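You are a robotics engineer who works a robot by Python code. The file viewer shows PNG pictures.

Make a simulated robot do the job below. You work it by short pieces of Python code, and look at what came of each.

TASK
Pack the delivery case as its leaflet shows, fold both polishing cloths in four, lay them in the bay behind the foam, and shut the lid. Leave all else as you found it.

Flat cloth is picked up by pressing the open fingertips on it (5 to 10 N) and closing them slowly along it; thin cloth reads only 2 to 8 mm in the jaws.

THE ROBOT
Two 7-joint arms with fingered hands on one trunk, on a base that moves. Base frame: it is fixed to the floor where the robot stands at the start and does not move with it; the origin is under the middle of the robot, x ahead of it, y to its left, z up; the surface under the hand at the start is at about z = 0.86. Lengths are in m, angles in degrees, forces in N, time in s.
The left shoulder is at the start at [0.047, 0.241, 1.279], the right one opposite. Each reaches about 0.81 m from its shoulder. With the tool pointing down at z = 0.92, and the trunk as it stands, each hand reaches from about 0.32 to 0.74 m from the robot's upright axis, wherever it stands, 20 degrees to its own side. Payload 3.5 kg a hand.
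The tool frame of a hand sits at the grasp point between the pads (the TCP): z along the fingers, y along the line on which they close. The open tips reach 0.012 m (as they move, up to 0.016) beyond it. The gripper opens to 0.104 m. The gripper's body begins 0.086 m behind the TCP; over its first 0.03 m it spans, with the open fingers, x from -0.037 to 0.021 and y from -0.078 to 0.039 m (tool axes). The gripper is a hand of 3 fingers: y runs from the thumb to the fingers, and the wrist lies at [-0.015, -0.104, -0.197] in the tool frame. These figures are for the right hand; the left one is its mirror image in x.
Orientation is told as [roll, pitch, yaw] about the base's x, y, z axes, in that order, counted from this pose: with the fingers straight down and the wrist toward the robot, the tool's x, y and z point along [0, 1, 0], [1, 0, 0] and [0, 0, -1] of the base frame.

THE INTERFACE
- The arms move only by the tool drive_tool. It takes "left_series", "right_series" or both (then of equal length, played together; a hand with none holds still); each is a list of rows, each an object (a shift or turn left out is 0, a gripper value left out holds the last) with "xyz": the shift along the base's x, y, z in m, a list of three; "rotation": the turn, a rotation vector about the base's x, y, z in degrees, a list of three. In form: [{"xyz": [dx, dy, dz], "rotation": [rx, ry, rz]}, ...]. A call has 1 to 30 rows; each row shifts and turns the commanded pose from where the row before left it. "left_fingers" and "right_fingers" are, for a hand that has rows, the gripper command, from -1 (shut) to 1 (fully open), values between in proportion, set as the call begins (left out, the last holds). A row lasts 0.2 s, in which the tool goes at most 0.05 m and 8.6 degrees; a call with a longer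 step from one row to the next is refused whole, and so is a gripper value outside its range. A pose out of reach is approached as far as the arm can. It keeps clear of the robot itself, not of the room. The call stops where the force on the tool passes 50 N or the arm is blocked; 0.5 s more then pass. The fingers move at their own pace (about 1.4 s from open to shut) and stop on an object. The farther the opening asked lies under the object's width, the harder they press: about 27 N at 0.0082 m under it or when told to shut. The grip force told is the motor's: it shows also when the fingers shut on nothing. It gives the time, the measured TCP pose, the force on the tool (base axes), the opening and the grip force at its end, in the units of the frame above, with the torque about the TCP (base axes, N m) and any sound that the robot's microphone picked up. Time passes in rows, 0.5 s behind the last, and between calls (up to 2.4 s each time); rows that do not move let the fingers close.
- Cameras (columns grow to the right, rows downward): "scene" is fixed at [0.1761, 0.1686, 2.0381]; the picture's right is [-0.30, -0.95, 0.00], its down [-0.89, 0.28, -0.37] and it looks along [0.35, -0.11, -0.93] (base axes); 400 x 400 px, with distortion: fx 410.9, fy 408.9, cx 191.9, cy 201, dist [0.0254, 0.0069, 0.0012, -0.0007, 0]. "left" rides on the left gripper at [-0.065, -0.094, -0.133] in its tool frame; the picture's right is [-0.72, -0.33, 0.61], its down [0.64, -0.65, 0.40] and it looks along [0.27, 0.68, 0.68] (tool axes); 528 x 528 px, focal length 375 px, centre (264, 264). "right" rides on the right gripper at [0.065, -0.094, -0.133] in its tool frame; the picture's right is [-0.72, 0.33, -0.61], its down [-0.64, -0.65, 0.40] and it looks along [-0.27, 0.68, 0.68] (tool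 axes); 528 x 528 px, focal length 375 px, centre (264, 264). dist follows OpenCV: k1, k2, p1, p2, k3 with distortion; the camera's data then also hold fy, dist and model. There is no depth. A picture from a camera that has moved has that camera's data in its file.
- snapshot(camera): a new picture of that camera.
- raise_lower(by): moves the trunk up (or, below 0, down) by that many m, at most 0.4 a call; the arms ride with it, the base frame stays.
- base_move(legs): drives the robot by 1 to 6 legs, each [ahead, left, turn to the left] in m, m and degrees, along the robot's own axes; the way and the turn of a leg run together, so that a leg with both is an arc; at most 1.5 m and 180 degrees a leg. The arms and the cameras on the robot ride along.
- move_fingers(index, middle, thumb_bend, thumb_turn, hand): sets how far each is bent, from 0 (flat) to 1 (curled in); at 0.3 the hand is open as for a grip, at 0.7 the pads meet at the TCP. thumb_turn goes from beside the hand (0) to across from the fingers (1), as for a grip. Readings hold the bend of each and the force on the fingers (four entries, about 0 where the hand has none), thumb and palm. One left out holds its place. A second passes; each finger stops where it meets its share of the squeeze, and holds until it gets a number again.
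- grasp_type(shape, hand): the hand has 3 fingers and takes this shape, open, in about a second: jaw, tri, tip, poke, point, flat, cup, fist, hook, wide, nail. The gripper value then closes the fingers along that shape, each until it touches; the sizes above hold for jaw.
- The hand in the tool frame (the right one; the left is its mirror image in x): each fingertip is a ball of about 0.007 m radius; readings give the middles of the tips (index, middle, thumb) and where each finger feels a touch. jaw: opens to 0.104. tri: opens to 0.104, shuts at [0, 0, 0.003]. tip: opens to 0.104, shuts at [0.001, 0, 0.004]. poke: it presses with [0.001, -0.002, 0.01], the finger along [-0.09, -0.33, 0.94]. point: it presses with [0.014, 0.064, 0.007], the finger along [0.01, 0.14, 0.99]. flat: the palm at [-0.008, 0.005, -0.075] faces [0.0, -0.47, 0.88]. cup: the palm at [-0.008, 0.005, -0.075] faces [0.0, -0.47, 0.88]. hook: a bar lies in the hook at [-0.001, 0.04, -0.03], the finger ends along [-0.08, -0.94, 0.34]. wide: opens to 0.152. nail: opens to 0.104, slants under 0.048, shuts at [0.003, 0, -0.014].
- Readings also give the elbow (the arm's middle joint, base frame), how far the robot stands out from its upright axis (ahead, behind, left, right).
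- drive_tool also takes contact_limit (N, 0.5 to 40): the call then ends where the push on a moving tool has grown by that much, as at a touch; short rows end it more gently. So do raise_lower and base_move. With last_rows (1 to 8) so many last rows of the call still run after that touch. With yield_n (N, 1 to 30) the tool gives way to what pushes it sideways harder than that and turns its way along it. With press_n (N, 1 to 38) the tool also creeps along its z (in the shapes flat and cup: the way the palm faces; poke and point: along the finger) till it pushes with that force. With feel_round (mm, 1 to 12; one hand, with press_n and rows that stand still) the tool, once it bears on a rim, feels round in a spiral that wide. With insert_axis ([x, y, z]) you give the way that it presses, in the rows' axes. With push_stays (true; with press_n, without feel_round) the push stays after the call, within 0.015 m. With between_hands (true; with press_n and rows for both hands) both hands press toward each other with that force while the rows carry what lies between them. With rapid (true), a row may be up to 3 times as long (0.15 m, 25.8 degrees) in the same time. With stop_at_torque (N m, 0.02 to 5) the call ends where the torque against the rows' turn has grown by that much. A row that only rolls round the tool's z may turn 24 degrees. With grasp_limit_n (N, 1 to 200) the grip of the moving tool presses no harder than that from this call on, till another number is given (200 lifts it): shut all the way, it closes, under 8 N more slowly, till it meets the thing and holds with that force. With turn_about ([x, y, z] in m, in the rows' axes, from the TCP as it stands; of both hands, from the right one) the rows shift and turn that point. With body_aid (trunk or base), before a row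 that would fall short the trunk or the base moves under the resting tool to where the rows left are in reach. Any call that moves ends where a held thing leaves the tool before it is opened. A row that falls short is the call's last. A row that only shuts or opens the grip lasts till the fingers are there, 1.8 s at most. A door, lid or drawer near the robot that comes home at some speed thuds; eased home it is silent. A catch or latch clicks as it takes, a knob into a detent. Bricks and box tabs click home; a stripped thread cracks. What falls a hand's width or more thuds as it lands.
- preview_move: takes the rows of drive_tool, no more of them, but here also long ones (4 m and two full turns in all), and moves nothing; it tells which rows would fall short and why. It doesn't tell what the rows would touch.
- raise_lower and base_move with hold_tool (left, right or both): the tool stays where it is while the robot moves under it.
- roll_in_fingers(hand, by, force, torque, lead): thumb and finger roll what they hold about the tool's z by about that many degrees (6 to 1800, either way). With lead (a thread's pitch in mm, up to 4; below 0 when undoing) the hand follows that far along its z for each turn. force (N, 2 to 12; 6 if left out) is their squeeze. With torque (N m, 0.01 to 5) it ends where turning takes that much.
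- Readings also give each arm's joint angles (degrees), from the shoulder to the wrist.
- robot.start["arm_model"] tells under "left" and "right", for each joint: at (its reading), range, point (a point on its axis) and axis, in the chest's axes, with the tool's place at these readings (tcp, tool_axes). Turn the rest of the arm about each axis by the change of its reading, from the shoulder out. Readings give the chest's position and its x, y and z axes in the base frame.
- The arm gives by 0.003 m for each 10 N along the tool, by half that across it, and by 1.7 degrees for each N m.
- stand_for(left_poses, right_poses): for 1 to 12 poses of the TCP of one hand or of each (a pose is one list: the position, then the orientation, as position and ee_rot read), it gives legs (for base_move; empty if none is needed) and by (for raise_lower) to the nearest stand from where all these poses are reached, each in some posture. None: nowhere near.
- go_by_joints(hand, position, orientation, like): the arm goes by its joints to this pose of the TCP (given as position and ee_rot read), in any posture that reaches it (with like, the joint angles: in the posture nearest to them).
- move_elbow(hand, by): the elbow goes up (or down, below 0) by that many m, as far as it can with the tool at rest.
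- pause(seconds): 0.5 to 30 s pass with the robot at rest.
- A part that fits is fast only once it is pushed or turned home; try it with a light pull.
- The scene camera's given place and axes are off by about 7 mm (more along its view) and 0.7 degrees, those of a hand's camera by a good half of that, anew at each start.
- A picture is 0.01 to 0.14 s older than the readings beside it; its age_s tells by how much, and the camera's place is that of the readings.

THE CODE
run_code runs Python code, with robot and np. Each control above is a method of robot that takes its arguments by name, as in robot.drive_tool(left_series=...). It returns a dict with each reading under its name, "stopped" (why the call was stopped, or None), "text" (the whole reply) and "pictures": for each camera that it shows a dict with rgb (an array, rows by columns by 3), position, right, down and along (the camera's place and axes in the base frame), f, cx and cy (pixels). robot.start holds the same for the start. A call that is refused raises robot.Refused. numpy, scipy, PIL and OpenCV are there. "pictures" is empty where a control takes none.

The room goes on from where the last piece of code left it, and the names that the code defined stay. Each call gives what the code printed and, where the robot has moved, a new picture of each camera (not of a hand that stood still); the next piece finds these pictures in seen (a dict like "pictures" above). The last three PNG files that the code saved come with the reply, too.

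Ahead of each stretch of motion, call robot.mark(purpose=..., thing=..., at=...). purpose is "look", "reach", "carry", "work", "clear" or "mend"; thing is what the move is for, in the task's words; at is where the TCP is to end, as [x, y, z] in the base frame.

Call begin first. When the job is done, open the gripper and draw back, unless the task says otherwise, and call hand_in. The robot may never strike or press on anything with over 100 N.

Request:
begin()

```text
The code runs in /workdir/runs/start0.
t: 0.0
left_position: [0.33, 0.4149, 1.276]
left_ee_rot: [0.0, 0.0, 0.0]
left_ft_force: [-0.8, 0.4, 0.7]
left_torque: [-0.02, 0.0, 0.0]
left_grip_width: 0.1038
left_grip_force: 0.0
left_shape: jaw
left_bend: [0.3, 0.3, 0.3, 0.97]
left_finger forces: [0.0, 0.1, 0.0, 0.0, 0.0, 0.0]
left_fingertips: [[-0.006, 0.0569, 0.0029], [0.0113, 0.0588, 0.004], [-0.0001, -0.0591, 0.0023]]
left_joint angles: [64.8, 103.6, -21.7, 123.7, 101.7, -85.0, 28.0]
left_elbow: [0.0044, 0.5355, 1.335]
right_position: [0.3434, 0.0485, 1.2021]
right_ee_rot: [0.0, 0.0, 0.0]
right_ft_force: [-0.6, 0.1, -0.2]
right_torque: [-0.02, 0.01, 0.02]
right_grip_width: 0.1034
right_grip_force: 0.0
right_shape: jaw
right_bend: [0.3, 0.3, 0.3, 0.97]
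right_finger forces: [0.0, 0.0, 0.0, 0.0, 0.0, 0.0]
right_fingertips: [[0.0063, 0.0582, 0.0024], [-0.0111, 0.0594, 0.0042], [-0.0003, -0.059, 0.002]]
right_joint angles: [121.2, 4.4, -86.0, 116.4, -97.7, 97.3, -68.8]
right_elbow: [0.315, -0.234, 1.4165]
trunk travel left (down, up): [-0.375, 0.379]
robot x, y, heading: [0.0012, 0.0034, -0.0]
stands out: [0.419, 0.24, 0.606, 0.303]
chest position: [0.0272, -0.0004, 1.2802]
chest axes: [[0.9972, 0.0, -0.0753], [0.0, 1.0, 0.0], [0.0753, 0.0, 0.9972]]
at 0 s; pictures: scene, right, left
```

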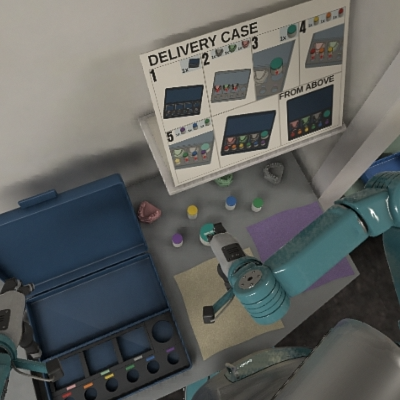

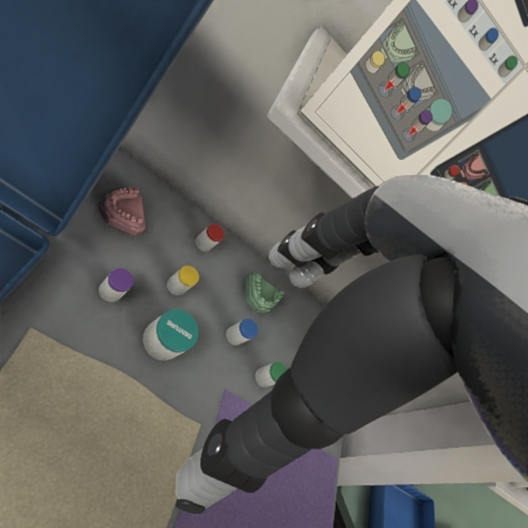

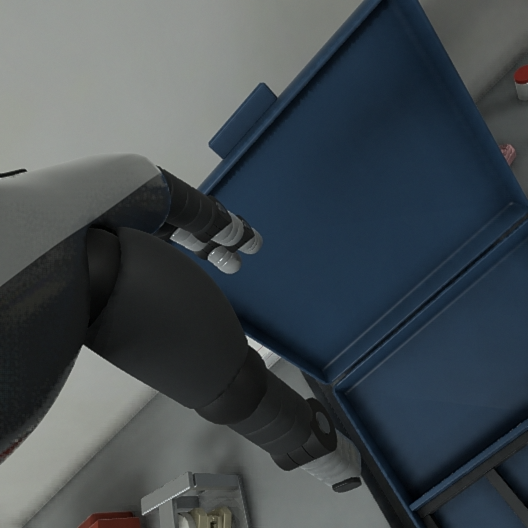

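```python
from PIL import Image
import cv2, json
st=robot.start
print(st.keys())
for k,v in st['pictures'].items():
    print(k,{a:(b if a!='rgb' else b.shape) for a,b in v.items()})
print(st['arm_model'])
def up(img,box,s,name):
    x0,y0,x1,y1=box
    im=Image.fromarray(img[y0:y1,x0:x1]).resize(((x1-x0)*s,(y1-y0)*s),Image.LANCZOS)
    im.save(name); return im
sc=st['pictures']['scene']['rgb']
up(sc,(130,0,360,200),5,'a.png')
up(sc,(0,160,400,400),3,'b.png')
up(st['pictures']['right']['rgb'],(270,0,528,220),4,'c.png')
```

```text
dict_keys(['stopped', 'text', 't', 'left_position', 'left_ee_rot', 'left_ft_force', 'left_torque', 'left_grip_width', 'left_grip_force', 'left_shape', 'left_bend', 'left_finger forces', 'left_fingertips', 'left_joint angles', 'left_elbow', 'right_position', 'right_ee_rot', 'right_ft_force', 'right_torque', 'right_grip_width', 'right_grip_force', 'right_shape', 'right_bend', 'right_finger forces', 'right_fingertips', 'right_joint angles', 'right_elbow', 'trunk travel left (down, up)', 'robot x, y, heading', 'stands out', 'chest position', 'chest axes', 'pictures', 'arm_model'])
scene {'position': array([0.1761, 0.1686, 2.0381]), 'right': array([-0.299 , -0.9543,  0.    ]), 'down': array([-0.8875,  0.2781, -0.3675]), 'along': array([ 0.3507, -0.1099, -0.93  ]), 'f': 410.9, 'cx': 191.9, 'cy': 201.0, 'fy': 408.9, 'dist': array([ 0.0254,  0.0069,  0.0012, -0.0007,  0.    ]), 'model': 'radial', 'age_s': 0.045, 'rgb': (400, 400, 3)}
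right {'position': array([0.2487, 0.1135, 1.3354]), 'right': array([ 0.3263, -0.7199,  0.6126]), 'down': array([-0.6531, -0.6402, -0.4044]), 'along': array([ 0.6833, -0.2682, -0.6791]), 'f': 374.7, 'cx': 264.0, 'cy': 264.0, 'age_s': 0.039, 'rgb': (528, 528, 3)}
left {'position': array([0.2361, 0.3506, 1.4101]), 'right': array([-0.3258, -0.72  , -0.6127]), 'down': array([-0.6531,  0.64  , -0.4048]), 'along': array([ 0.6836,  0.2683, -0.6788]), 'f': 374.7, 'cx': 264.0, 'cy': 264.0, 'age_s': 0.017, 'rgb': (528, 528, 3)}
{'left': {'at': [64.78, 103.63, -21.68, 123.74, 101.72, -85.04, 27.99], 'range': [[-66.0, 170.0], [-23.0, 147.0], [-147.0, 147.0], [2.0, 144.0], [-164.0, 164.0], [-115.0, 115.0], [-172.0, 172.0]], 'point': [[0.02, 0.1735, 0.0], [0.02, 0.2405, 0.0], [0.0007, 0.3285, 0.0091], [-0.0236, 0.5361, 0.05], [0.0468, 0.5191, 0.1094], [0.1827, 0.4306, 0.2071], [0.219, 0.4306, 0.1658]], 'axis': [[0.0, -1.0, 0.0], [0.4261, 0.0, 0.9047], [0.2132, -0.9718, -0.1004], [0.6596, 0.2189, -0.719], [-0.7178, 0.4674, -0.5161], [-0.3524, -0.8831, -0.3097], [-0.6603, 0.0001, 0.751]], 'slides': [False, False, False, False, False, False, False], 'tcp': [0.3017, 0.4155, 0.0183], 'tool_axes': [[0.0, 1.0, -0.0002], [0.9972, 0.0001, 0.0754], [0.0754, -0.0002, -0.9972]]}, 'right': {'at': [121.17, 4.4, -86.01, 116.39, -97.69, 97.32, -68.84], 'range': [[-66.0, 170.0], [-23.0, 147.0], [-147.0, 147.0], [2.0, 144.0], [-164.0, 164.0], [-115.0, 115.0], [-172.0, 172.0]], 'point': [[0.02, -0.1735, 0.0], [0.02, -0.2405, 0.0], [0.0972, -0.2475, 0.0467], [0.2781, -0.2351, 0.1585], [0.2691, -0.142, 0.1605], [0.2023, 0.0332, 0.1339], [0.2386, 0.0332, 0.0926]], 'axis': [[0.0, -1.0, 0.0], [0.5176, 0.0, -0.8556], [0.8531, -0.0768, 0.5161], [-0.5209, -0.0694, 0.8508], [-0.3527, 0.9251, -0.1405], [-0.7006, -0.3606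, -0.6157], [0.6602, -0.0001, -0.7511]], 'slides': [False, False, False, False, False, False, False], 'tcp': [0.3213, 0.0483, -0.0549], 'tool_axes': [[0.0003, 1.0, 0.0002], [0.9972, -0.0003, 0.0752], [0.0752, 0.0002, -0.9972]]}}
at 0 s; pictures: a.png, b.png, c.png
```

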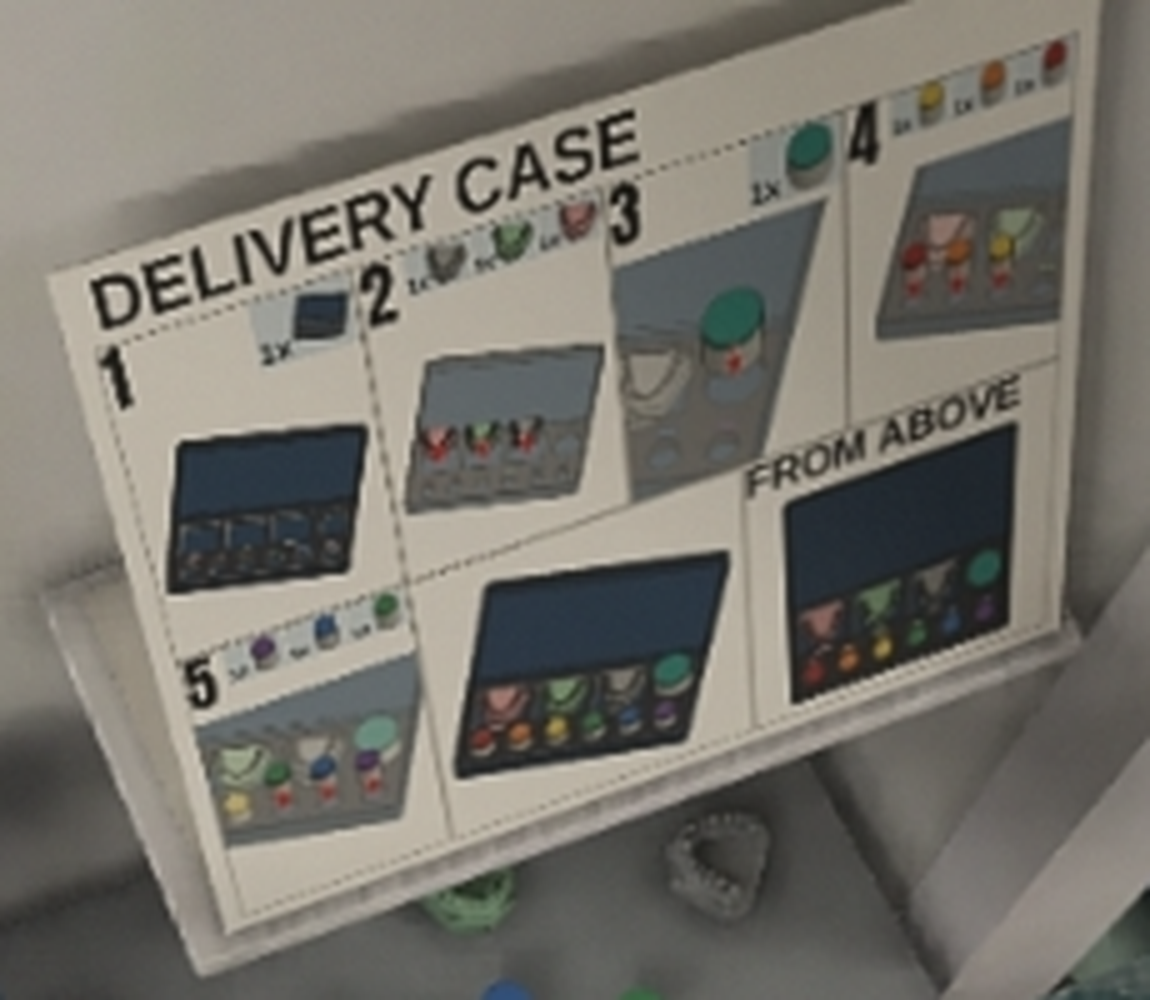

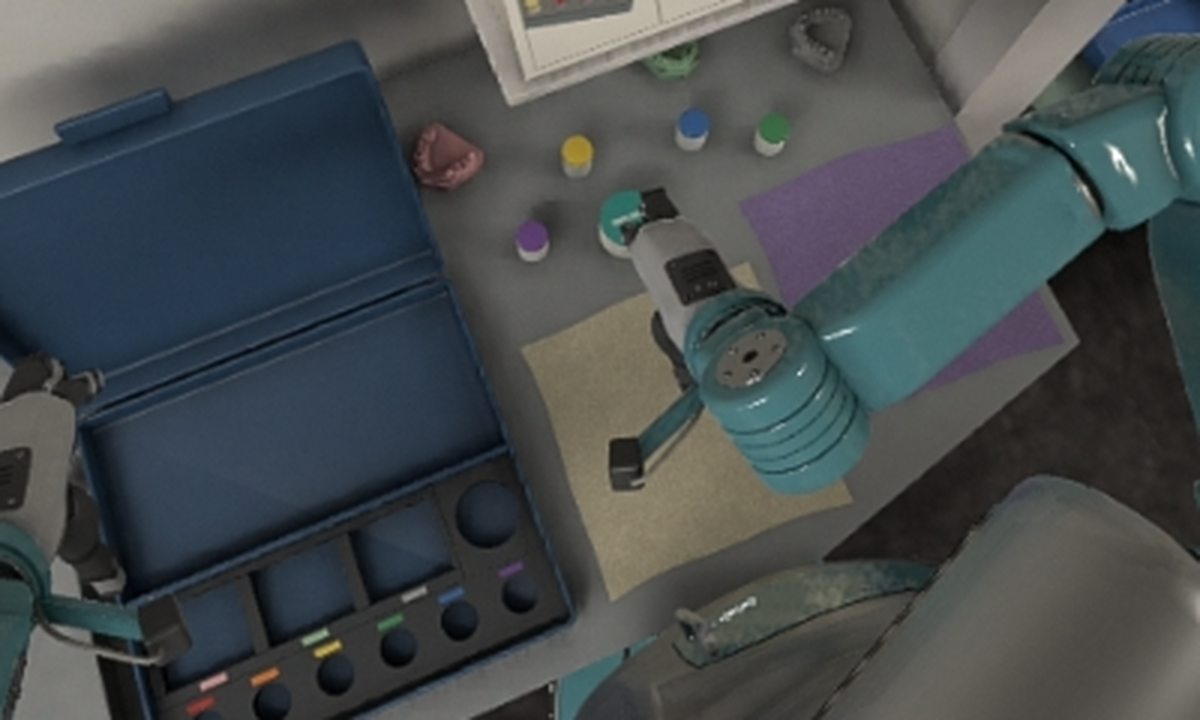

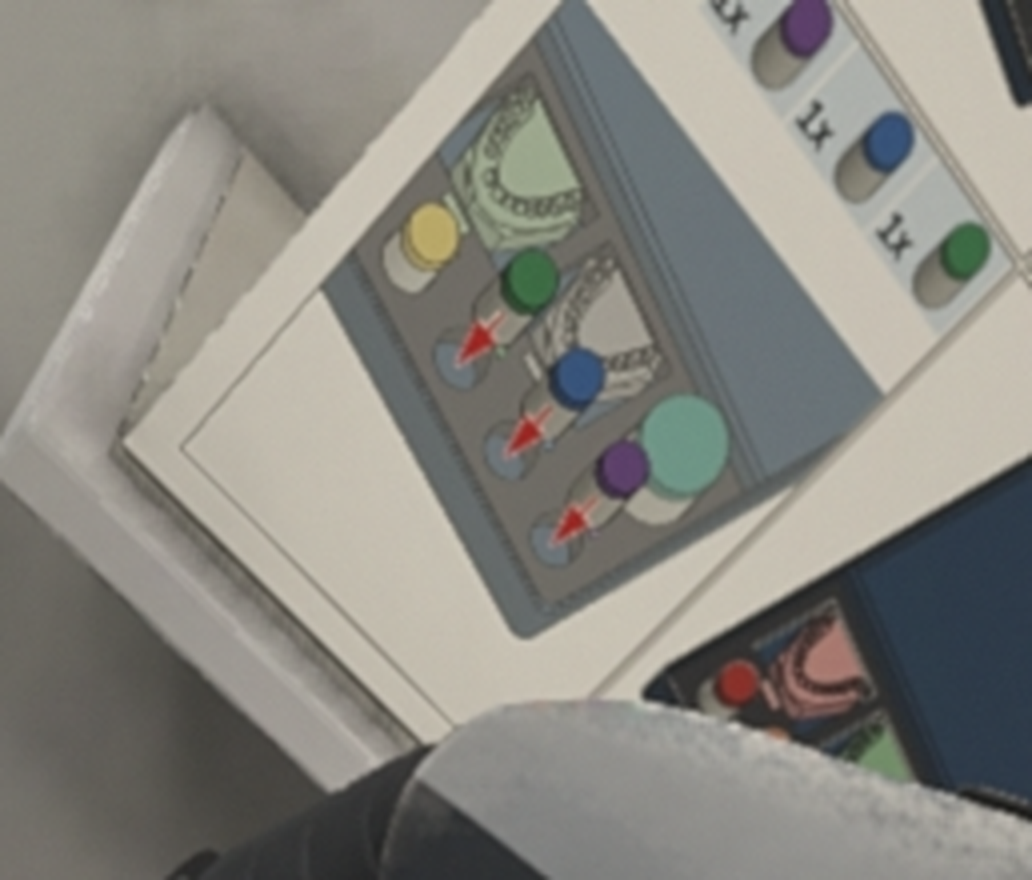

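```python
from scipy.spatial.transform import Rotation as Rot
def Kd(c):
    K=np.array([[c['f'],0,c['cx']],[0,c.get('fy',c['f']),c['cy']],[0,0,1.]])
    return K,np.array(c.get('dist',np.zeros(5)),float)
def Rc(c): return np.array([c['right'],c['down'],c['along']],float)
def proj(c,P):
    P=np.atleast_2d(np.array(P,float)); K,d=Kd(c)
    q=(P-np.array(c['position']))@Rc(c).T
    x=q[:,0]/q[:,2]; y=q[:,1]/q[:,2]; r2=x*x+y*y
    k1,k2,p1,p2,k3=d
    rad=1+k1*r2+k2*r2*r2+k3*r2**3
    xd=x*rad+2*p1*x*y+p2*(r2+2*x*x); yd=y*rad+p1*(r2+2*y*y)+2*p2*x*y
    uv=np.stack([K[0,0]*xd+K[0,2],K[1,1]*yd+K[1,2]],1)
    uv[q[:,2]<=0.005]=-1e4
    return uv
def ray(c,u,v):
    K,d=Kd(c)
    p=cv2.undistortPoints(np.array([[[u,v]]],float),K,d)[0,0]
    r=Rc(c).T@np.array([p[0],p[1],1.]); return r/np.linalg.norm(r)
def onz(c,u,v,z):
    r=ray(c,u,v); o=np.array(c['position']); return o+r*(z-o[2])/r[2]
def tri(obs):
    A=np.zeros((3,3)); b=np.zeros(3)
    for c,u,v in obs:
        r=ray(c,u,v); M=np.eye(3)-np.outer(r,r); A+=M; b+=M@np.array(c['position'])
    P=np.linalg.solve(A,b)
    res=[np.linalg.norm(np.cross(ray(c,u,v),P-np.array(c['position']))) for c,u,v in obs]
    return P,np.round(res,4)
def topview(c,z,xr,yr,res=0.001,name=None,grid=0.05,gain=1.0):
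    # x up, y to the left
    xs=np.arange(xr[1],xr[0],-res); ys=np.arange(yr[1],yr[0],-res)
    X,Y=np.meshgrid(xs,ys,indexing='ij')
    uv=proj(c,np.stack([X.ravel(),Y.ravel(),np.full(X.size,z)],1)).astype(np.float32)
    im=cv2.remap(c['rgb'],uv[:,0].reshape(X.shape),uv[:,1].reshape(X.shape),cv2.INTER_CUBIC)
    im=np.clip(im.astype(float)*gain,0,255).astype(np.uint8)
    raw=im.copy()
    if grid:
        ov=im.copy()
        for x in np.arange(np.ceil(xr[0]/grid)*grid,xr[1],grid):
            r=int(round((xr[1]-x)/res)); cv2.line(ov,(0,r),(im.shape[1],r),(255,255,0),1)
        for y in np.arange(np.ceil(yr[0]/grid)*grid,yr[1],grid):
            r=int(round((yr[1]-y)/res)); cv2.line(ov,(r,0),(r,im.shape[0]),(255,255,0),1)
        im=cv2.addWeighted(ov,0.3,im,0.7,0)
        for x in np.arange(np.ceil(xr[0]/grid)*grid,xr[1],grid):
            r=int(round((xr[1]-x)/res)); cv2.putText(im,'%.2f'%x,(2,r-2),0,0.4,(255,255,0),1)
        for y in np.arange(np.ceil(yr[0]/grid)*grid,yr[1],grid):
            r=int(round((yr[1]-y)/res)); cv2.putText(im,'%.2f'%y,(r+2,12),0,0.4,(255,255,0),1)
    if name: Image.fromarray(im).save(name)
    return im
S0=st['pictures']['scene']; R0=st['pictures']['right']; L0=st['pictures']['left']
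topview(S0,0.86,(0.1,0.85),(-0.45,0.65),0.001,'a.png',gain=1.4)
topview(R0,0.86,(0.25,0.85),(-0.45,0.3),0.0007,'b.png',gain=1.4)
up(R0['rgb'],(80,160,340,420),4,'c.png')
```

```text
at 0 s; pictures: a.png, b.png, c.png
```

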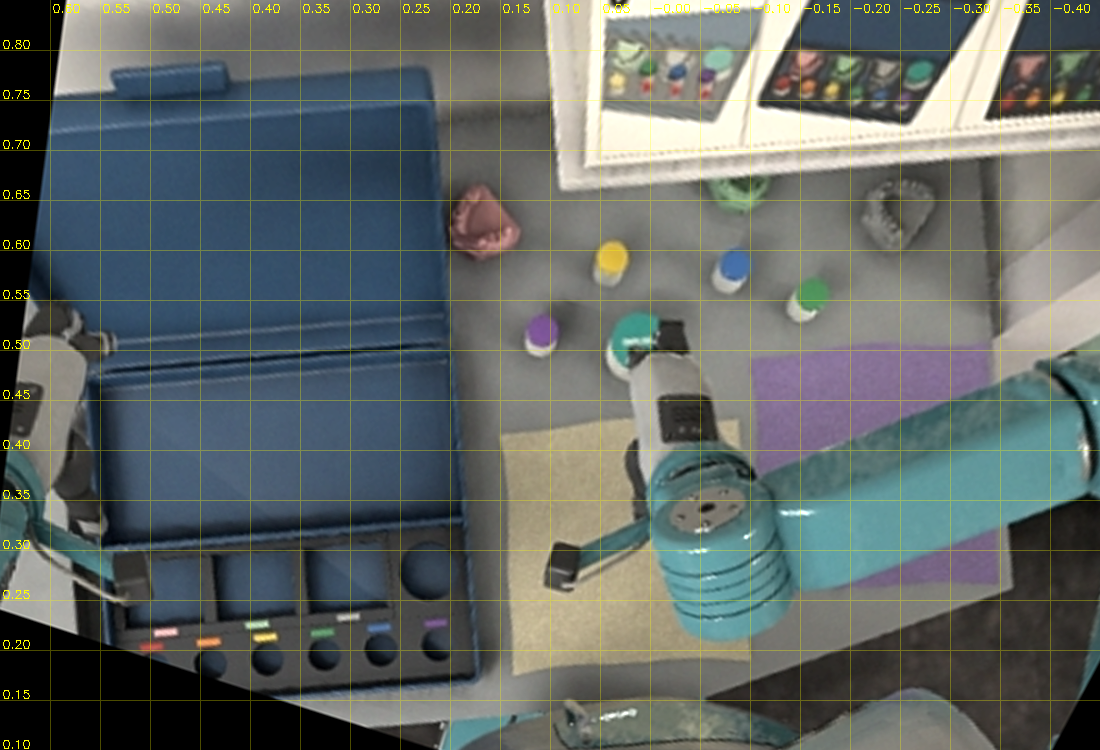

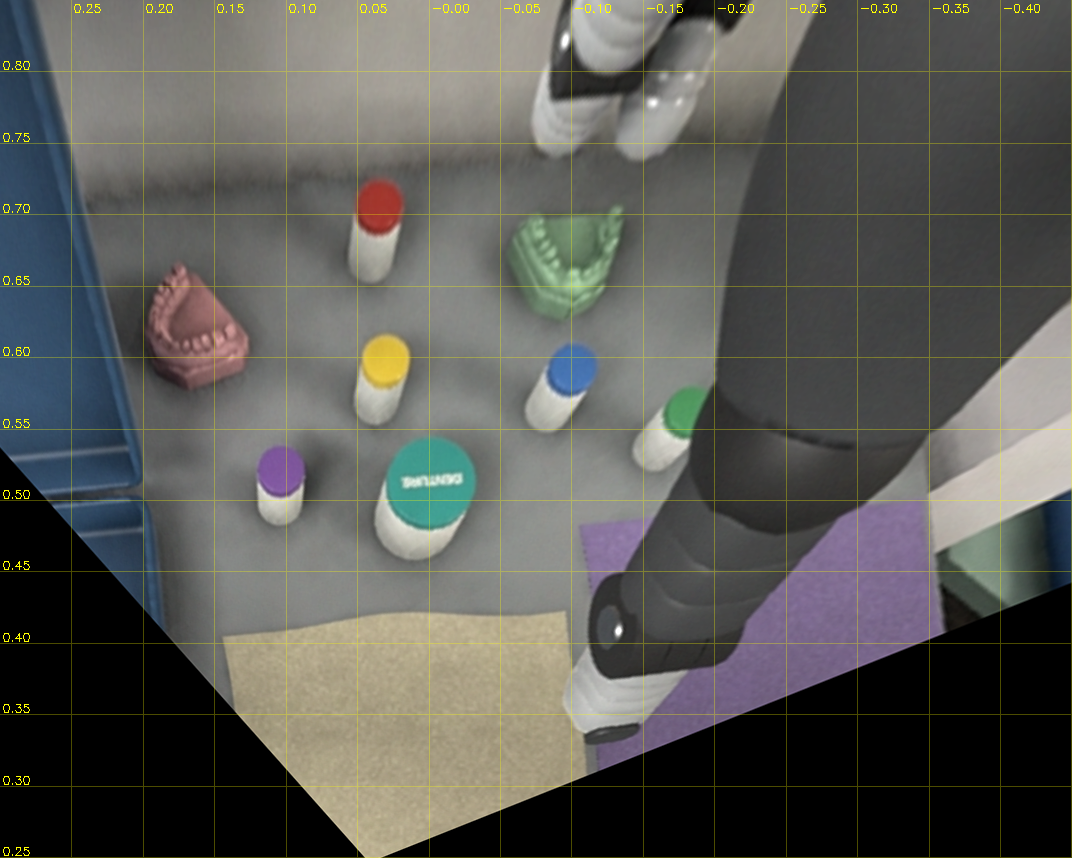

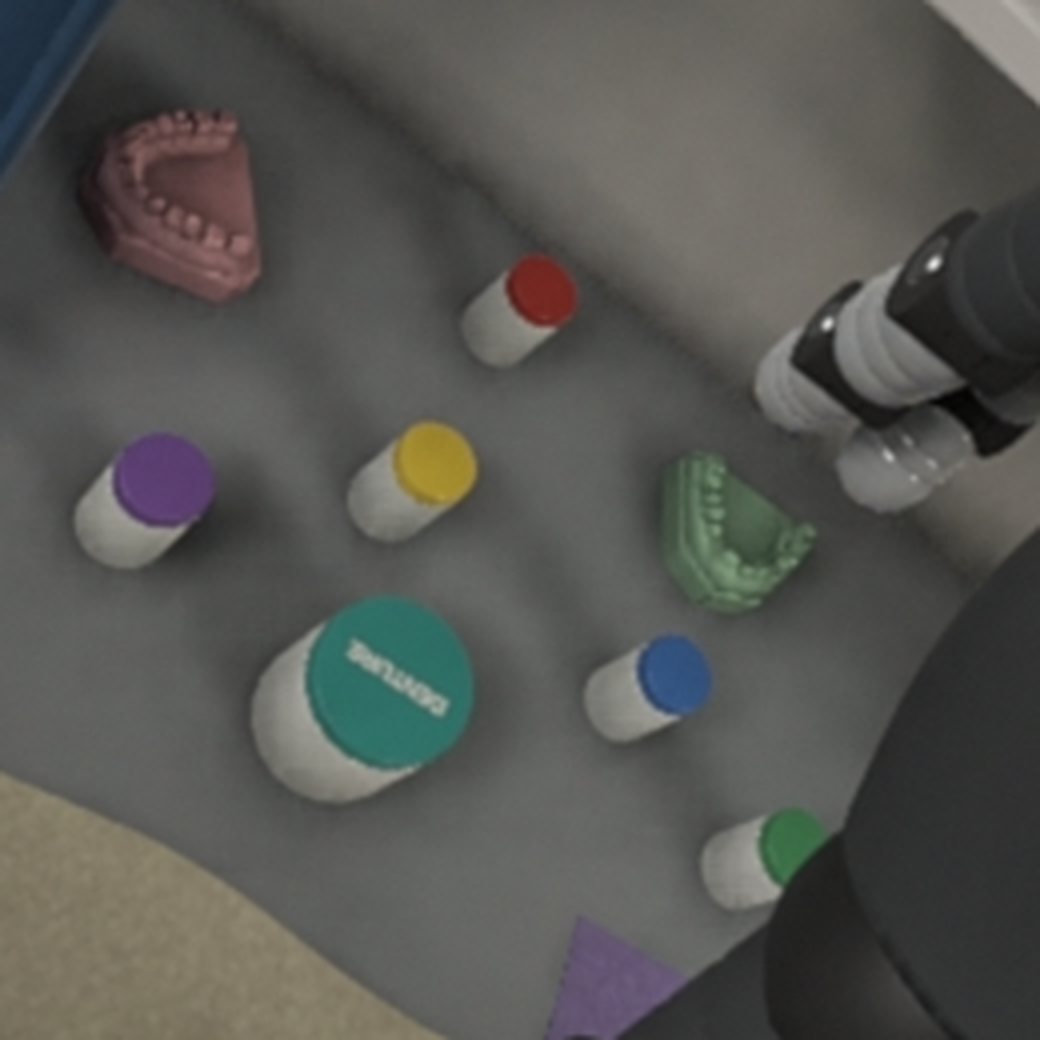

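```python
up(L0['rgb'],(0,400,300,528),4,'a.png')
up(R0['rgb'],(240,0,528,240),4,'b.png')
up(R0['rgb'],(264,200,528,528),3,'c.png')
def s5(x,y): return (130+(x+.5)/5-.5,(y+.5)/5-.5)
print('shelf corner',tri([(S0,*s5(205,975)),(R0,270,111)]))
print('shelf back corner',tri([(S0,*s5(42,595)),(R0,321,27)]))
print('leaflet bl',tri([(S0,*s5(228,932)),(R0,301,110)]))
def s3(x,y): return ((x+.5)/3-.5,160+(y+.5)/3-.5)
def r4(x,y): return (80+(x+.5)/4-.5,160+(y+.5)/4-.5)
print('purple',tri([(S0,*s3(533,238)),(R0,*r4(164,479))]))
print('yellow',tri([(S0,*s3(577,151)),(R0,*r4(436,462))]))
print('blue',tri([(S0,*s3(693,124)),(R0,*r4(675,674))]))
print('green',tri([(S0,*s3(774,127)),(R0,*r4(795,848))]))
print('cloth corner',tri([(S0,*s3(523,348)),(R0,30,328)]))
print('cloth corner',tri([(S0,*s3(749,262)),(R0,200,423)]))
print('pcloth corner',tri([(S0,*s3(741,201)),(R0,225,389)]))
print('lid corner',tri([(S0,*s3(355,42)),(L0,415,-12)]))
print('tab',tri([(S0,*s3(163,90)),(L0,263,83)]),tri([(S0,*s3(56,127)),(L0,209,145)]))
print('hinge R',tri([(S0,*s3(443,277)),(R0,50,237)]))
print('hinge L',tri([(S0,*s3(80,420)),(L0,333,385)]))
```

```text
shelf corner (array([0.52512125, 0.10865242, 1.18946136]), array([0.0005, 0.0005]))
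shelf back corner (array([0.73640034, 0.1266916 , 1.19476514]), array([0.0016, 0.0016]))
leaflet bl (array([0.53632498, 0.0928702 , 1.20307605]), array([0.0016, 0.0016]))
purple (array([0.51401005, 0.10586829, 0.87072531]), array([0.0019, 0.0019]))
yellow (array([0.58500489, 0.0367804 , 0.87820108]), array([0.0032, 0.0032]))
blue (array([ 0.5711324 , -0.08187867,  0.89167845]), array([0.0047, 0.0047]))
green (array([ 0.54137663, -0.1560229 ,  0.89641651]), array([0.0049, 0.0049]))
cloth corner (array([0.42956208, 0.14752017, 0.78231055]), array([0.0015, 0.0015]))
cloth corner (array([ 0.4255705 , -0.09020229,  0.86316932]), array([0.0043, 0.0043]))
pcloth corner (array([ 0.49090565, -0.10844514,  0.84969752]), array([0.0047, 0.0047]))
lid corner (array([0.59224546, 0.19630309, 1.20393577]), array([0.0152, 0.0152]))
tab (array([0.58614339, 0.33982669, 1.2426673 ]), array([0.003, 0.003])) (array([0.58195411, 0.41577347, 1.24115408]), array([0.0024, 0.0024]))
hinge R (array([0.50318084, 0.20215207, 0.86747918]), array([0.0002, 0.0002]))
hinge L (array([0.46567124, 0.54467577, 0.89652021]), array([0.0033, 0.0033]))
at 0 s; pictures: a.png, b.png, c.png
```

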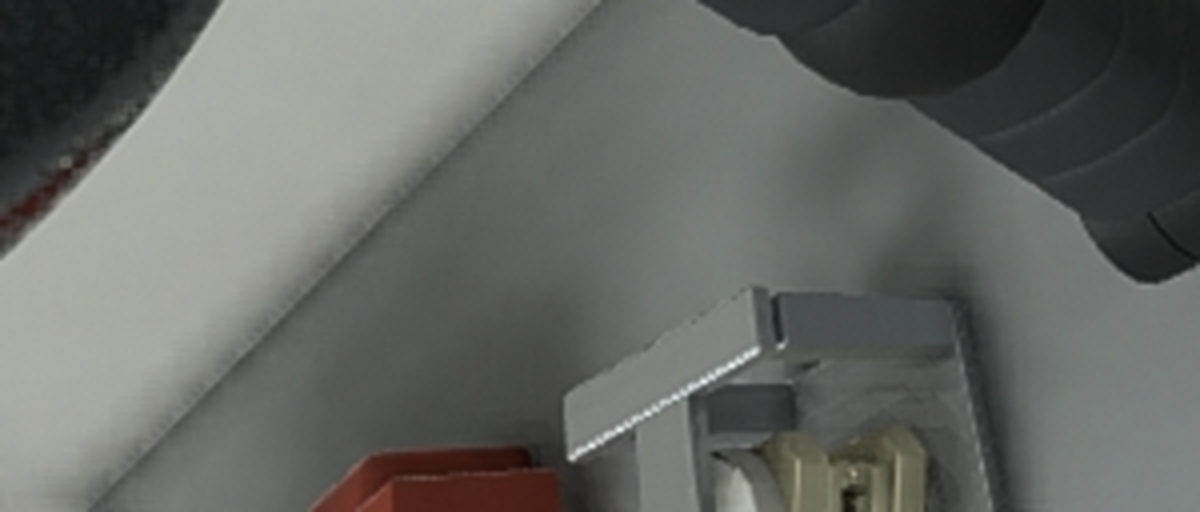

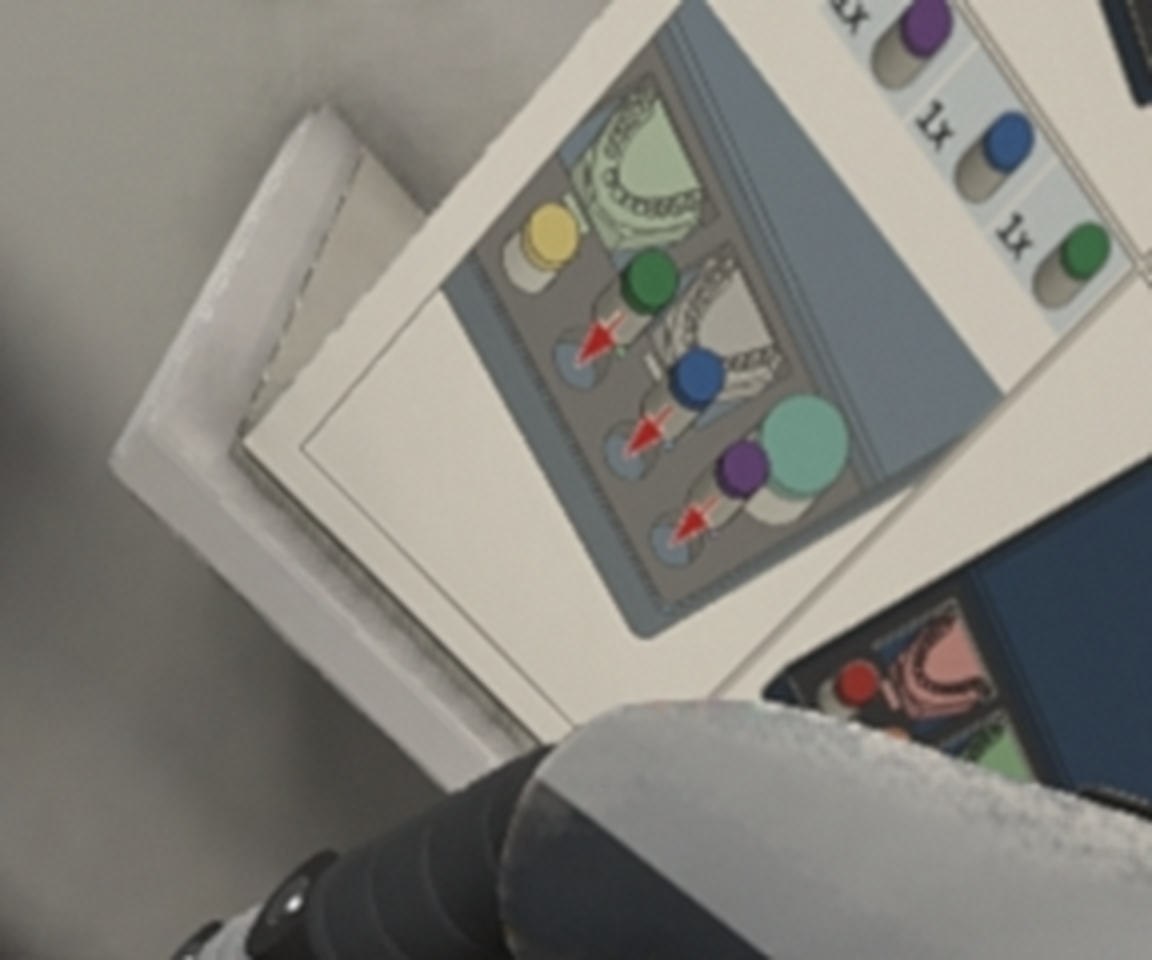

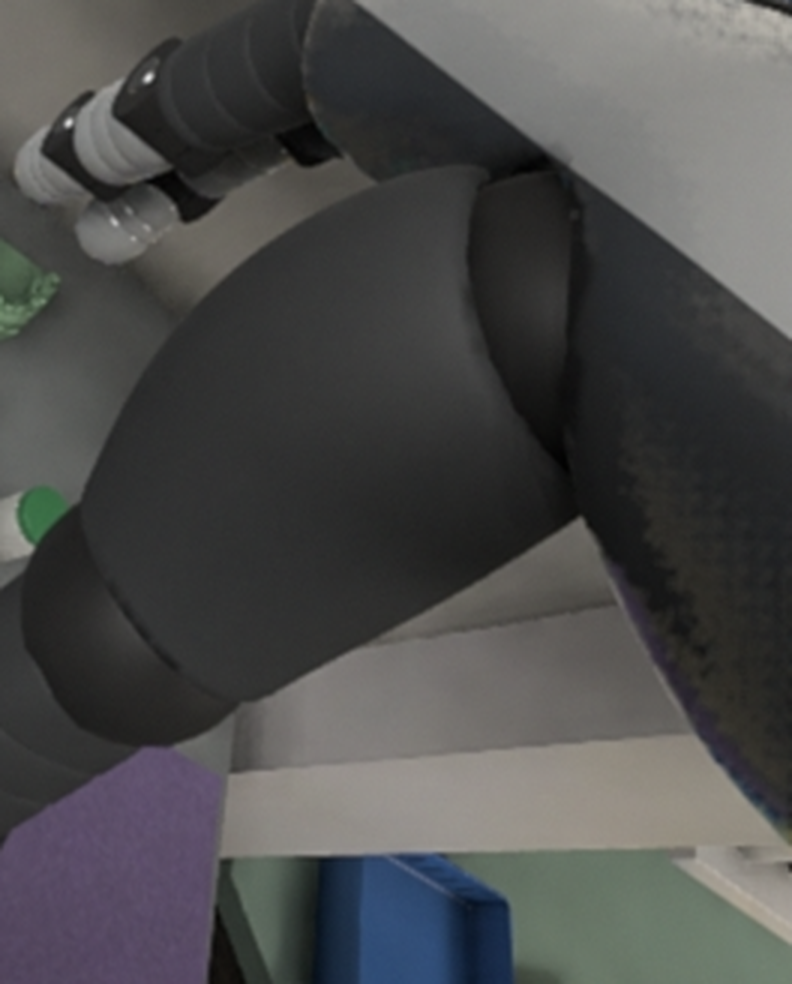

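```python
AM=st['arm_model']
R_REF=np.array([[0,1,0],[1,0,0],[0,0,-1.]]).T   # columns tool x,y,z
def Rtool(rpy): return Rot.from_euler('xyz',rpy,degrees=True).as_matrix()@R_REF
def rpy_of(R): return Rot.from_matrix(R@R_REF.T).as_euler('xyz',degrees=True)
def chest(r): return np.array(r['chest position']),np.array(r['chest axes']).T
def rodr(a,t):
    a=np.asarray(a,float); a=a/np.linalg.norm(a)
    K=np.array([[0,-a[2],a[1]],[a[2],0,-a[0]],[-a[1],a[0],0]])
    return np.eye(3)+np.sin(t)*K+(1-np.cos(t))*K@K
def fk(side,q,ch):
    m=AM[side]; R=np.eye(3); t=np.zeros(3); pts=[]; axs=[]
    for i in range(7):
        p=np.array(m['point'][i]); a=np.array(m['axis'][i])
        pts.append(R@p+t); axs.append(R@a)
        Ri=rodr(a,np.radians(q[i]-m['at'][i])); ti=p-Ri@p
        t=R@ti+t; R=R@Ri
    tcp=R@np.array(m['tcp'])+t; Rt=R@np.array(m['tool_axes']).T
    c,C=ch
    return C@tcp+c, C@Rt, np.array(pts)@C.T+c, np.array(axs)@C.T
ch0=chest(st)
for s in('left','right'):
    p,R,pts,ax=fk(s,st[s+'_joint angles'],ch0); print(p.round(4),rpy_of(R).round(2)); print(pts.round(3)); print(ax.round(3))
    print('tool frame pts',((pts-p)@R).round(3)[-3:],(ax@R).round(3)[-3:])
im=np.array(Image.fromarray(S0['rgb']).resize((1200,1200),Image.LANCZOS))
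for s in('left','right'):
    p,R,pts,ax=fk(s,st[s+'_joint angles'],ch0)
    P=np.vstack([pts,p,pts[5]-0.05*ax[6],pts[5]-0.10*ax[6],pts[5]+0.05*ax[5],pts[5]-0.05*ax[5],st['pictures'][s]['position']])
    for i,(u,v) in enumerate(proj(S0,P)):
        cv2.circle(im,(int(u*3+1),int(v*3+1)),4,(255,0,0),-1); cv2.putText(im,str(i),(int(u*3+5),int(v*3)),0,0.6,(255,255,0),2)
Image.fromarray(im).save('a.png')
print(st['text'])
```

```text
[0.3297 0.4151 1.2759] [-0.06 -0.06  0.02]
[[0.047 0.173 1.279]
 [0.047 0.24  1.279]
 [0.029 0.328 1.289]
 [0.008 0.536 1.332]
 [0.082 0.519 1.386]
 [0.225 0.43  1.473]
 [0.258 0.43  1.429]]
[[ 0.    -1.     0.   ]
 [ 0.493  0.     0.87 ]
 [ 0.205 -0.972 -0.116]
 [ 0.604  0.218 -0.767]
 [-0.755  0.467 -0.461]
 [-0.374 -0.883 -0.282]
 [-0.603  0.001  0.798]]
tool frame pts [[ 0.104 -0.247 -0.11 ]
 [ 0.015 -0.104 -0.197]
 [ 0.015 -0.071 -0.153]] [[ 0.468 -0.755  0.46 ]
 [-0.883 -0.375  0.283]
 [-0.    -0.602 -0.799]]
[0.3435 0.048  1.2015] [ 0.06 -0.03 -0.02]
[[ 0.047 -0.174  1.279]
 [ 0.047 -0.241  1.279]
 [ 0.128 -0.248  1.319]
 [ 0.316 -0.236  1.417]
 [ 0.308 -0.142  1.42 ]
 [ 0.239  0.033  1.399]
 [ 0.272  0.033  1.355]]
[[ 0.    -1.     0.   ]
 [ 0.452  0.    -0.892]
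 [ 0.889 -0.077  0.451]
 [-0.456 -0.07   0.887]
 [-0.362  0.925 -0.114]
 [-0.745 -0.361 -0.562]
 [ 0.602  0.    -0.798]]
tool frame pts [[-0.19  -0.036 -0.219]
 [-0.015 -0.104 -0.197]
 [-0.015 -0.071 -0.153]] [[ 0.925 -0.363  0.114]
 [-0.362 -0.745  0.561]
 [-0.     0.602  0.799]]
t: 0.0
left_position: [0.33, 0.4149, 1.276]
left_ee_rot: [0.0, 0.0, 0.0]
left_ft_force: [-0.8, 0.4, 0.7]
left_torque: [-0.02, 0.0, 0.0]
left_grip_width: 0.1038
left_grip_force: 0.0
left_shape: jaw
left_bend: [0.3, 0.3, 0.3, 0.97]
left_finger forces: [0.0, 0.1, 0.0, 0.0, 0.0, 0.0]
left_fingertips: [[-0.006, 0.0569, 0.0029], [0.0113, 0.0588, 0.004], [-0.0001, -0.0591, 0.0023]]
left_joint angles: [64.8, 103.6, -21.7, 123.7, 101.7, -85.0, 28.0]
left_elbow: [0.0044, 0.5355, 1.335]
right_position: [0.3434, 0.0485, 1.2021]
right_ee_rot: [0.0, 0.0, 0.0]
right_ft_force: [-0.6, 0.1, -0.2]
right_torque: [-0.02, 0.01, 0.02]
right_grip_width: 0.1034
right_grip_force: 0.0
right_shape: jaw
right_bend: [0.3, 0.3, 0.3, 0.97]
right_finger forces: [0.0, 0.0, 0.0, 0.0, 0.0, 0.0]
right_fingertips: [[0.0063, 0.0582, 0.0024], [-0.0111, 0.0594, 0.0042], [-0.0003, -0.059, 0.002]]
right_joint angles: [121.2, 4.4, -86.0, 116.4, -97.7, 97.3, -68.8]
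right_elbow: [0.315, -0.234, 1.4165]
trunk travel left (down, up): [-0.375, 0.379]
robot x, y, heading: [0.0012, 0.0034, -0.0]
stands out: [0.419, 0.24, 0.606, 0.303]
chest position: [0.0272, -0.0004, 1.2802]
chest axes: [[0.9972, 0.0, -0.0753], [0.0, 1.0, 0.0], [0.0753, 0.0, 0.9972]]
at 0 s; pictures: a.png
```

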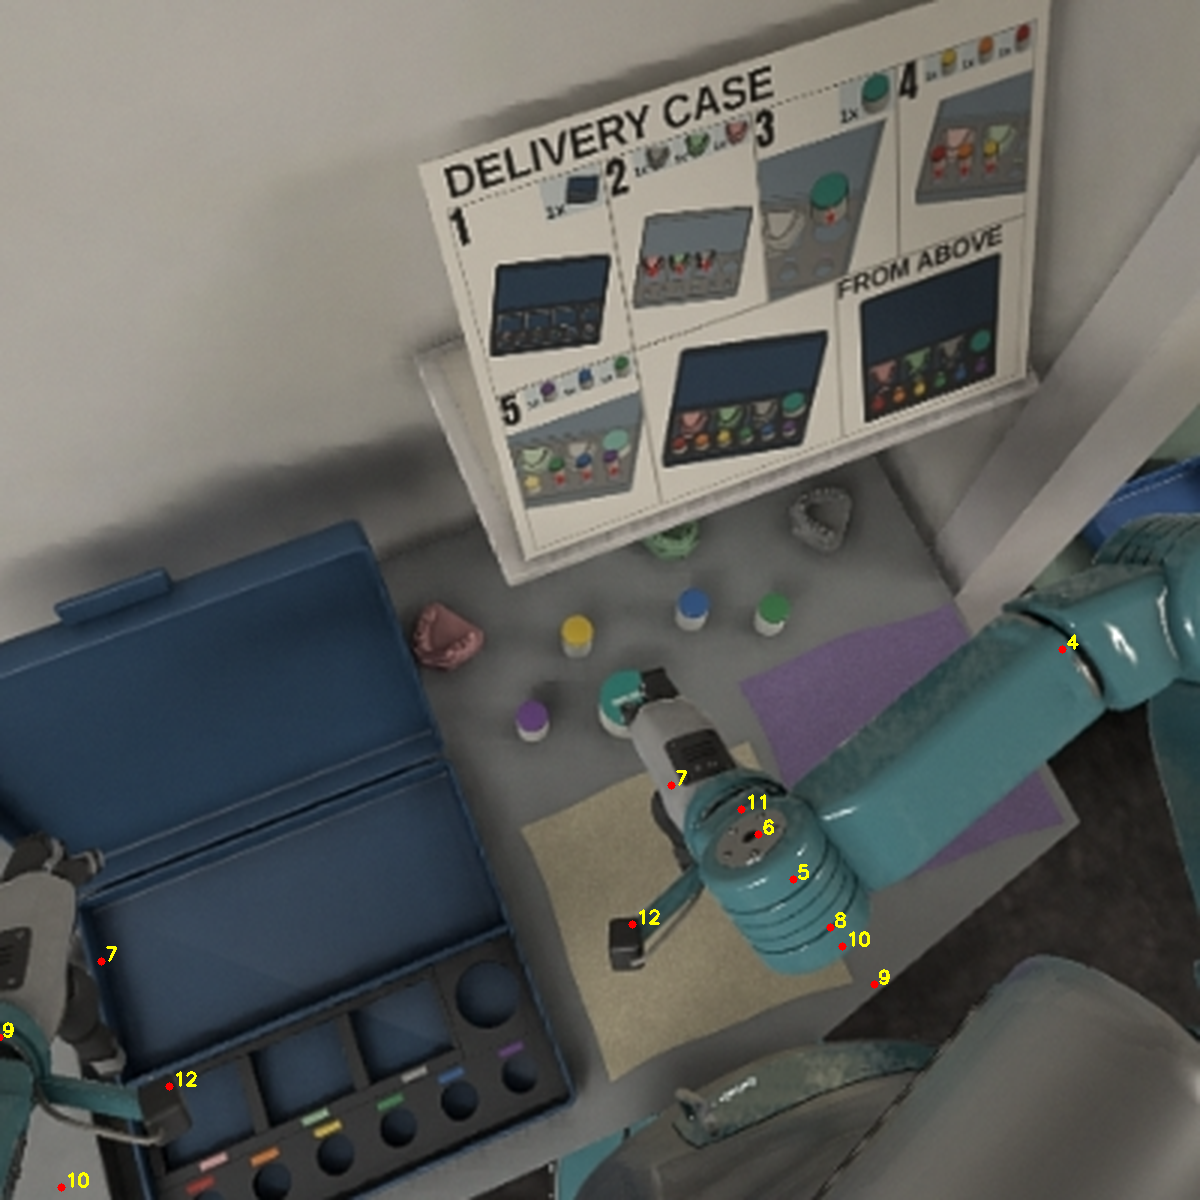

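```python
def sf(**k):
    try:
        r=robot.stand_for(**k); return r['text']
    except Exception as e: return 'ERR '+str(e)
greyP=[0.63,-0.243,0.885]; greenP=[0.66,-0.093,0.885]; pinkP=[0.615,0.165,0.885]
greyQ=[0.268,0.30,0.89]; greenQ=[0.262,0.388,0.89]; pinkQ=[0.256,0.476,0.89]
holes=[[0.186+0.004*i,0.493-0.056*i,0.90] for i in range(6)]
print(sf(left_poses=[greyP+[0,0,0],greyQ+[0,0,4]]))
print(sf(right_poses=[greyP+[0,0,0],greyQ+[0,0,4]]))
print(sf(right_poses=[greyP+[0,0,90],greyQ+[0,0,94]]))
print(sf(left_poses=[greyP+[0,0,-90],greyQ+[0,0,-86]]))
print(sf(left_poses=[pinkP+[0,0,42],pinkQ+[0,0,94]]))
print(sf(right_poses=[pinkP+[0,0,42],pinkQ+[0,0,94]]))
for h in holes: print(h,sf(left_poses=[h+[0,0,0]]))
```

```text
legs: [[0.15, -0.3, 0.0]]
by: 0.0
legs: [[0.0, 0.075, 0.0], [0.0, 0.0, 15.0]]
by: -0.1
legs: [[0.0, -0.075, 0.0], [0.0, 0.0, 30.0]]
by: -0.1
legs: [[0.075, -0.225, 0.0], [0.0, 0.0, -15.0]]
by: -0.1
legs: [[0.075, -0.075, 0.0]]
by: 0.0
legs: [[0.0, 0.15, 0.0], [0.0, 0.0, 15.0]]
by: -0.1
[0.186, 0.493, 0.9] legs: []
by: 0.0
[0.19, 0.437, 0.9] legs: []
by: 0.0
[0.194, 0.381, 0.9] legs: []
by: 0.0
[0.198, 0.32499999999999996, 0.9] legs: []
by: 0.1
[0.202, 0.269, 0.9] legs: []
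by: 0.1
[0.206, 0.21299999999999997, 0.9] legs: []
by: 0.1
at 0 s; pictures: scene
```

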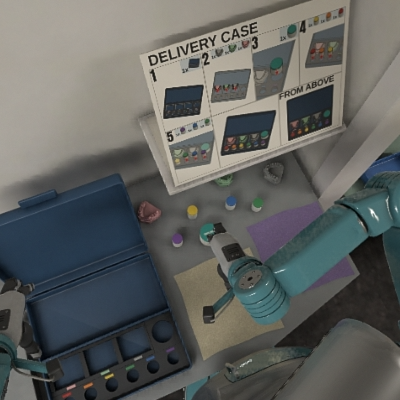

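```python
last=st
def cur(side,r=None):
    r=r or last
    return np.array(r[side+'_position'],float),Rtool(r[side+'_ee_rot'])
def longrows(side,poses,r=None):
    p,R=cur(side,r); rows=[]
    for P in poses:
        q=np.array(P[:3],float); Q=Rtool(P[3:])
        rows.append({'xyz':(q-p).tolist(),'rotation':Rot.from_matrix(Q@R.T).as_rotvec(degrees=True).tolist()}); p,R=q,Q
    return rows
def pv(side,poses):
    try:
        r=robot.preview_move(**{side+'_series':longrows(side,poses)}); return r['text']
    except Exception as e: return 'ERR '+str(e)
import time
t0=time.time()
for yaw in (0,30,60,90):
    print('R grey pocket',yaw,pv('right',[[0.36,0.1,1.0,0,0,yaw/2],greyQ+[0,0,yaw]]))
for yaw in (-60,-30,0,30,60,90):
    print('L purple hole',yaw,pv('left',[[0.33,0.3,1.0,0,0,yaw/2],holes[5]+[0,0,yaw]]))
print(time.time()-t0)
```

```text
R grey pocket 0 right hand would fall short: row 2 (row 2: the arm would meet the robot's body; short by 0.128 m and 0.0 degrees; no clear posture reaches the last pose from here; it does with the base -0.141 m ahead and 0.141 to the left; with body_aid the robot looks for a place from which the rows are in reach)
right fingertips at the last pose, as now bent (base frame): [[0.326, 0.306, 0.887], [0.327, 0.289, 0.886], [0.209, 0.3, 0.888]]
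R grey pocket 30 right hand would fall short: row 2 (row 2: the arm would meet the robot's body; short by 0.076 m and 5.0 degrees; no clear posture reaches the last pose from here; it does with the base 0.0 m ahead and 0.1 to the left; it does with the tool turned by [26.0, 15.0, 0.0] degrees about the base axes; with body_aid the robot looks for a place from which the rows are in reach)
right fingertips at the last pose, as now bent (base frame): [[0.315, 0.334, 0.887], [0.325, 0.32, 0.886], [0.217, 0.27, 0.888]]
R grey pocket 60 right hand would fall short: row 2 (row 2: the arm would meet the robot's body; short by 0.026 m and 3.0 degrees; no clear posture reaches the last pose from here; it does with the base 0.0 m ahead and 0.1 to the left; it does with the tool turned by [8.0, 13.0, 0.0] degrees about the base axes; with body_aid the robot looks for a place from which the rows are in reach)
right fingertips at the last pose, as now bent (base frame): [[0.292, 0.353, 0.887], [0.307, 0.345, 0.886], [0.238, 0.249, 0.888]]
R grey pocket 90 right hand would fall short: row 2 (row 2: joint 2, 7 at its end (1 is at the shoulder); short by 0.015 m and 3.0 degrees; no clear posture reaches the last pose from here; it does with the base 0.071 m ahead and 0.071 to the left; it does with the tool turned by [11.0, 11.0, 0.0] degrees about the base axes; with body_aid the robot looks for a place from which the rows are in reach)
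right fingertips at the last pose, as now bent (base frame): [[0.262, 0.358, 0.887], [0.279, 0.359, 0.886], [0.268, 0.241, 0.888]]
L purple hole -60 left hand would fall short: row 2 (row 2: joint 4 at its end (1 is at the shoulder); short by 0.123 m and 20.0 degrees; the last pose is in reach with the trunk moved by 0.05 m; with body_aid the robot looks for a place from which the rows are in reach)
left fingertips at the last pose, as now bent (base frame): [[0.229, 0.16, 0.897], [0.244, 0.168, 0.896], [0.176, 0.265, 0.898]]
L purple hole -30 left hand would fall short: row 1, 2 (row 1: joint 4 at its end (1 is at the shoulder); short by 0.136 m and 7.0 degrees; the last pose is in reach with the trunk moved by 0.05 m; with body_aid the robot looks for a place from which the rows are in reach)
left fingertips at the last pose, as now bent (base frame): [[0.253, 0.179, 0.897], [0.262, 0.194, 0.896], [0.154, 0.243, 0.898]]
L purple hole 0 left hand would fall short: row 1, 2 (row 1: joint 4 at its end (1 is at the shoulder); short by 0.163 m and 0.0 degrees; the last pose is in reach with the trunk moved by 0.05 m; with body_aid the robot looks for a place from which the rows are in reach)
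left fingertips at the last pose, as now bent (base frame): [[0.263, 0.208, 0.897], [0.264, 0.225, 0.896], [0.146, 0.214, 0.898]]
L purple hole 30 left hand would fall short: row 1, 2 (row 1: joint 4 at its end (1 is at the shoulder); short by 0.176 m and 9.0 degrees; the last pose is in reach with the trunk moved by 0.05 m; with body_aid the robot looks for a place from which the rows are in reach)
left fingertips at the last pose, as now bent (base frame): [[0.259, 0.237, 0.897], [0.251, 0.253, 0.896], [0.154, 0.184, 0.898]]
L purple hole 60 left hand would fall short: row 1, 2 (row 1: joint 4 at its end (1 is at the shoulder); short by 0.186 m and 19.0 degrees; the last pose is in reach with the trunk moved by 0.1 m; with body_aid the robot looks for a place from which the rows are in reach)
left fingertips at the last pose, as now bent (base frame): [[0.239, 0.261, 0.897], [0.225, 0.27, 0.896], [0.176, 0.162, 0.898]]
L purple hole 90 left hand would fall short: row 1, 2 (row 1: joint 4 at its end (1 is at the shoulder); short by 0.193 m and 28.0 degrees; another posture of the arm reaches the last pose; with body_aid the robot looks for a place from which the rows are in reach)
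left fingertips at the last pose, as now bent (base frame): [[0.211, 0.272, 0.897], [0.194, 0.273, 0.896], [0.205, 0.155, 0.898]]
6.047530174255371
at 0 s; pictures: scene
```

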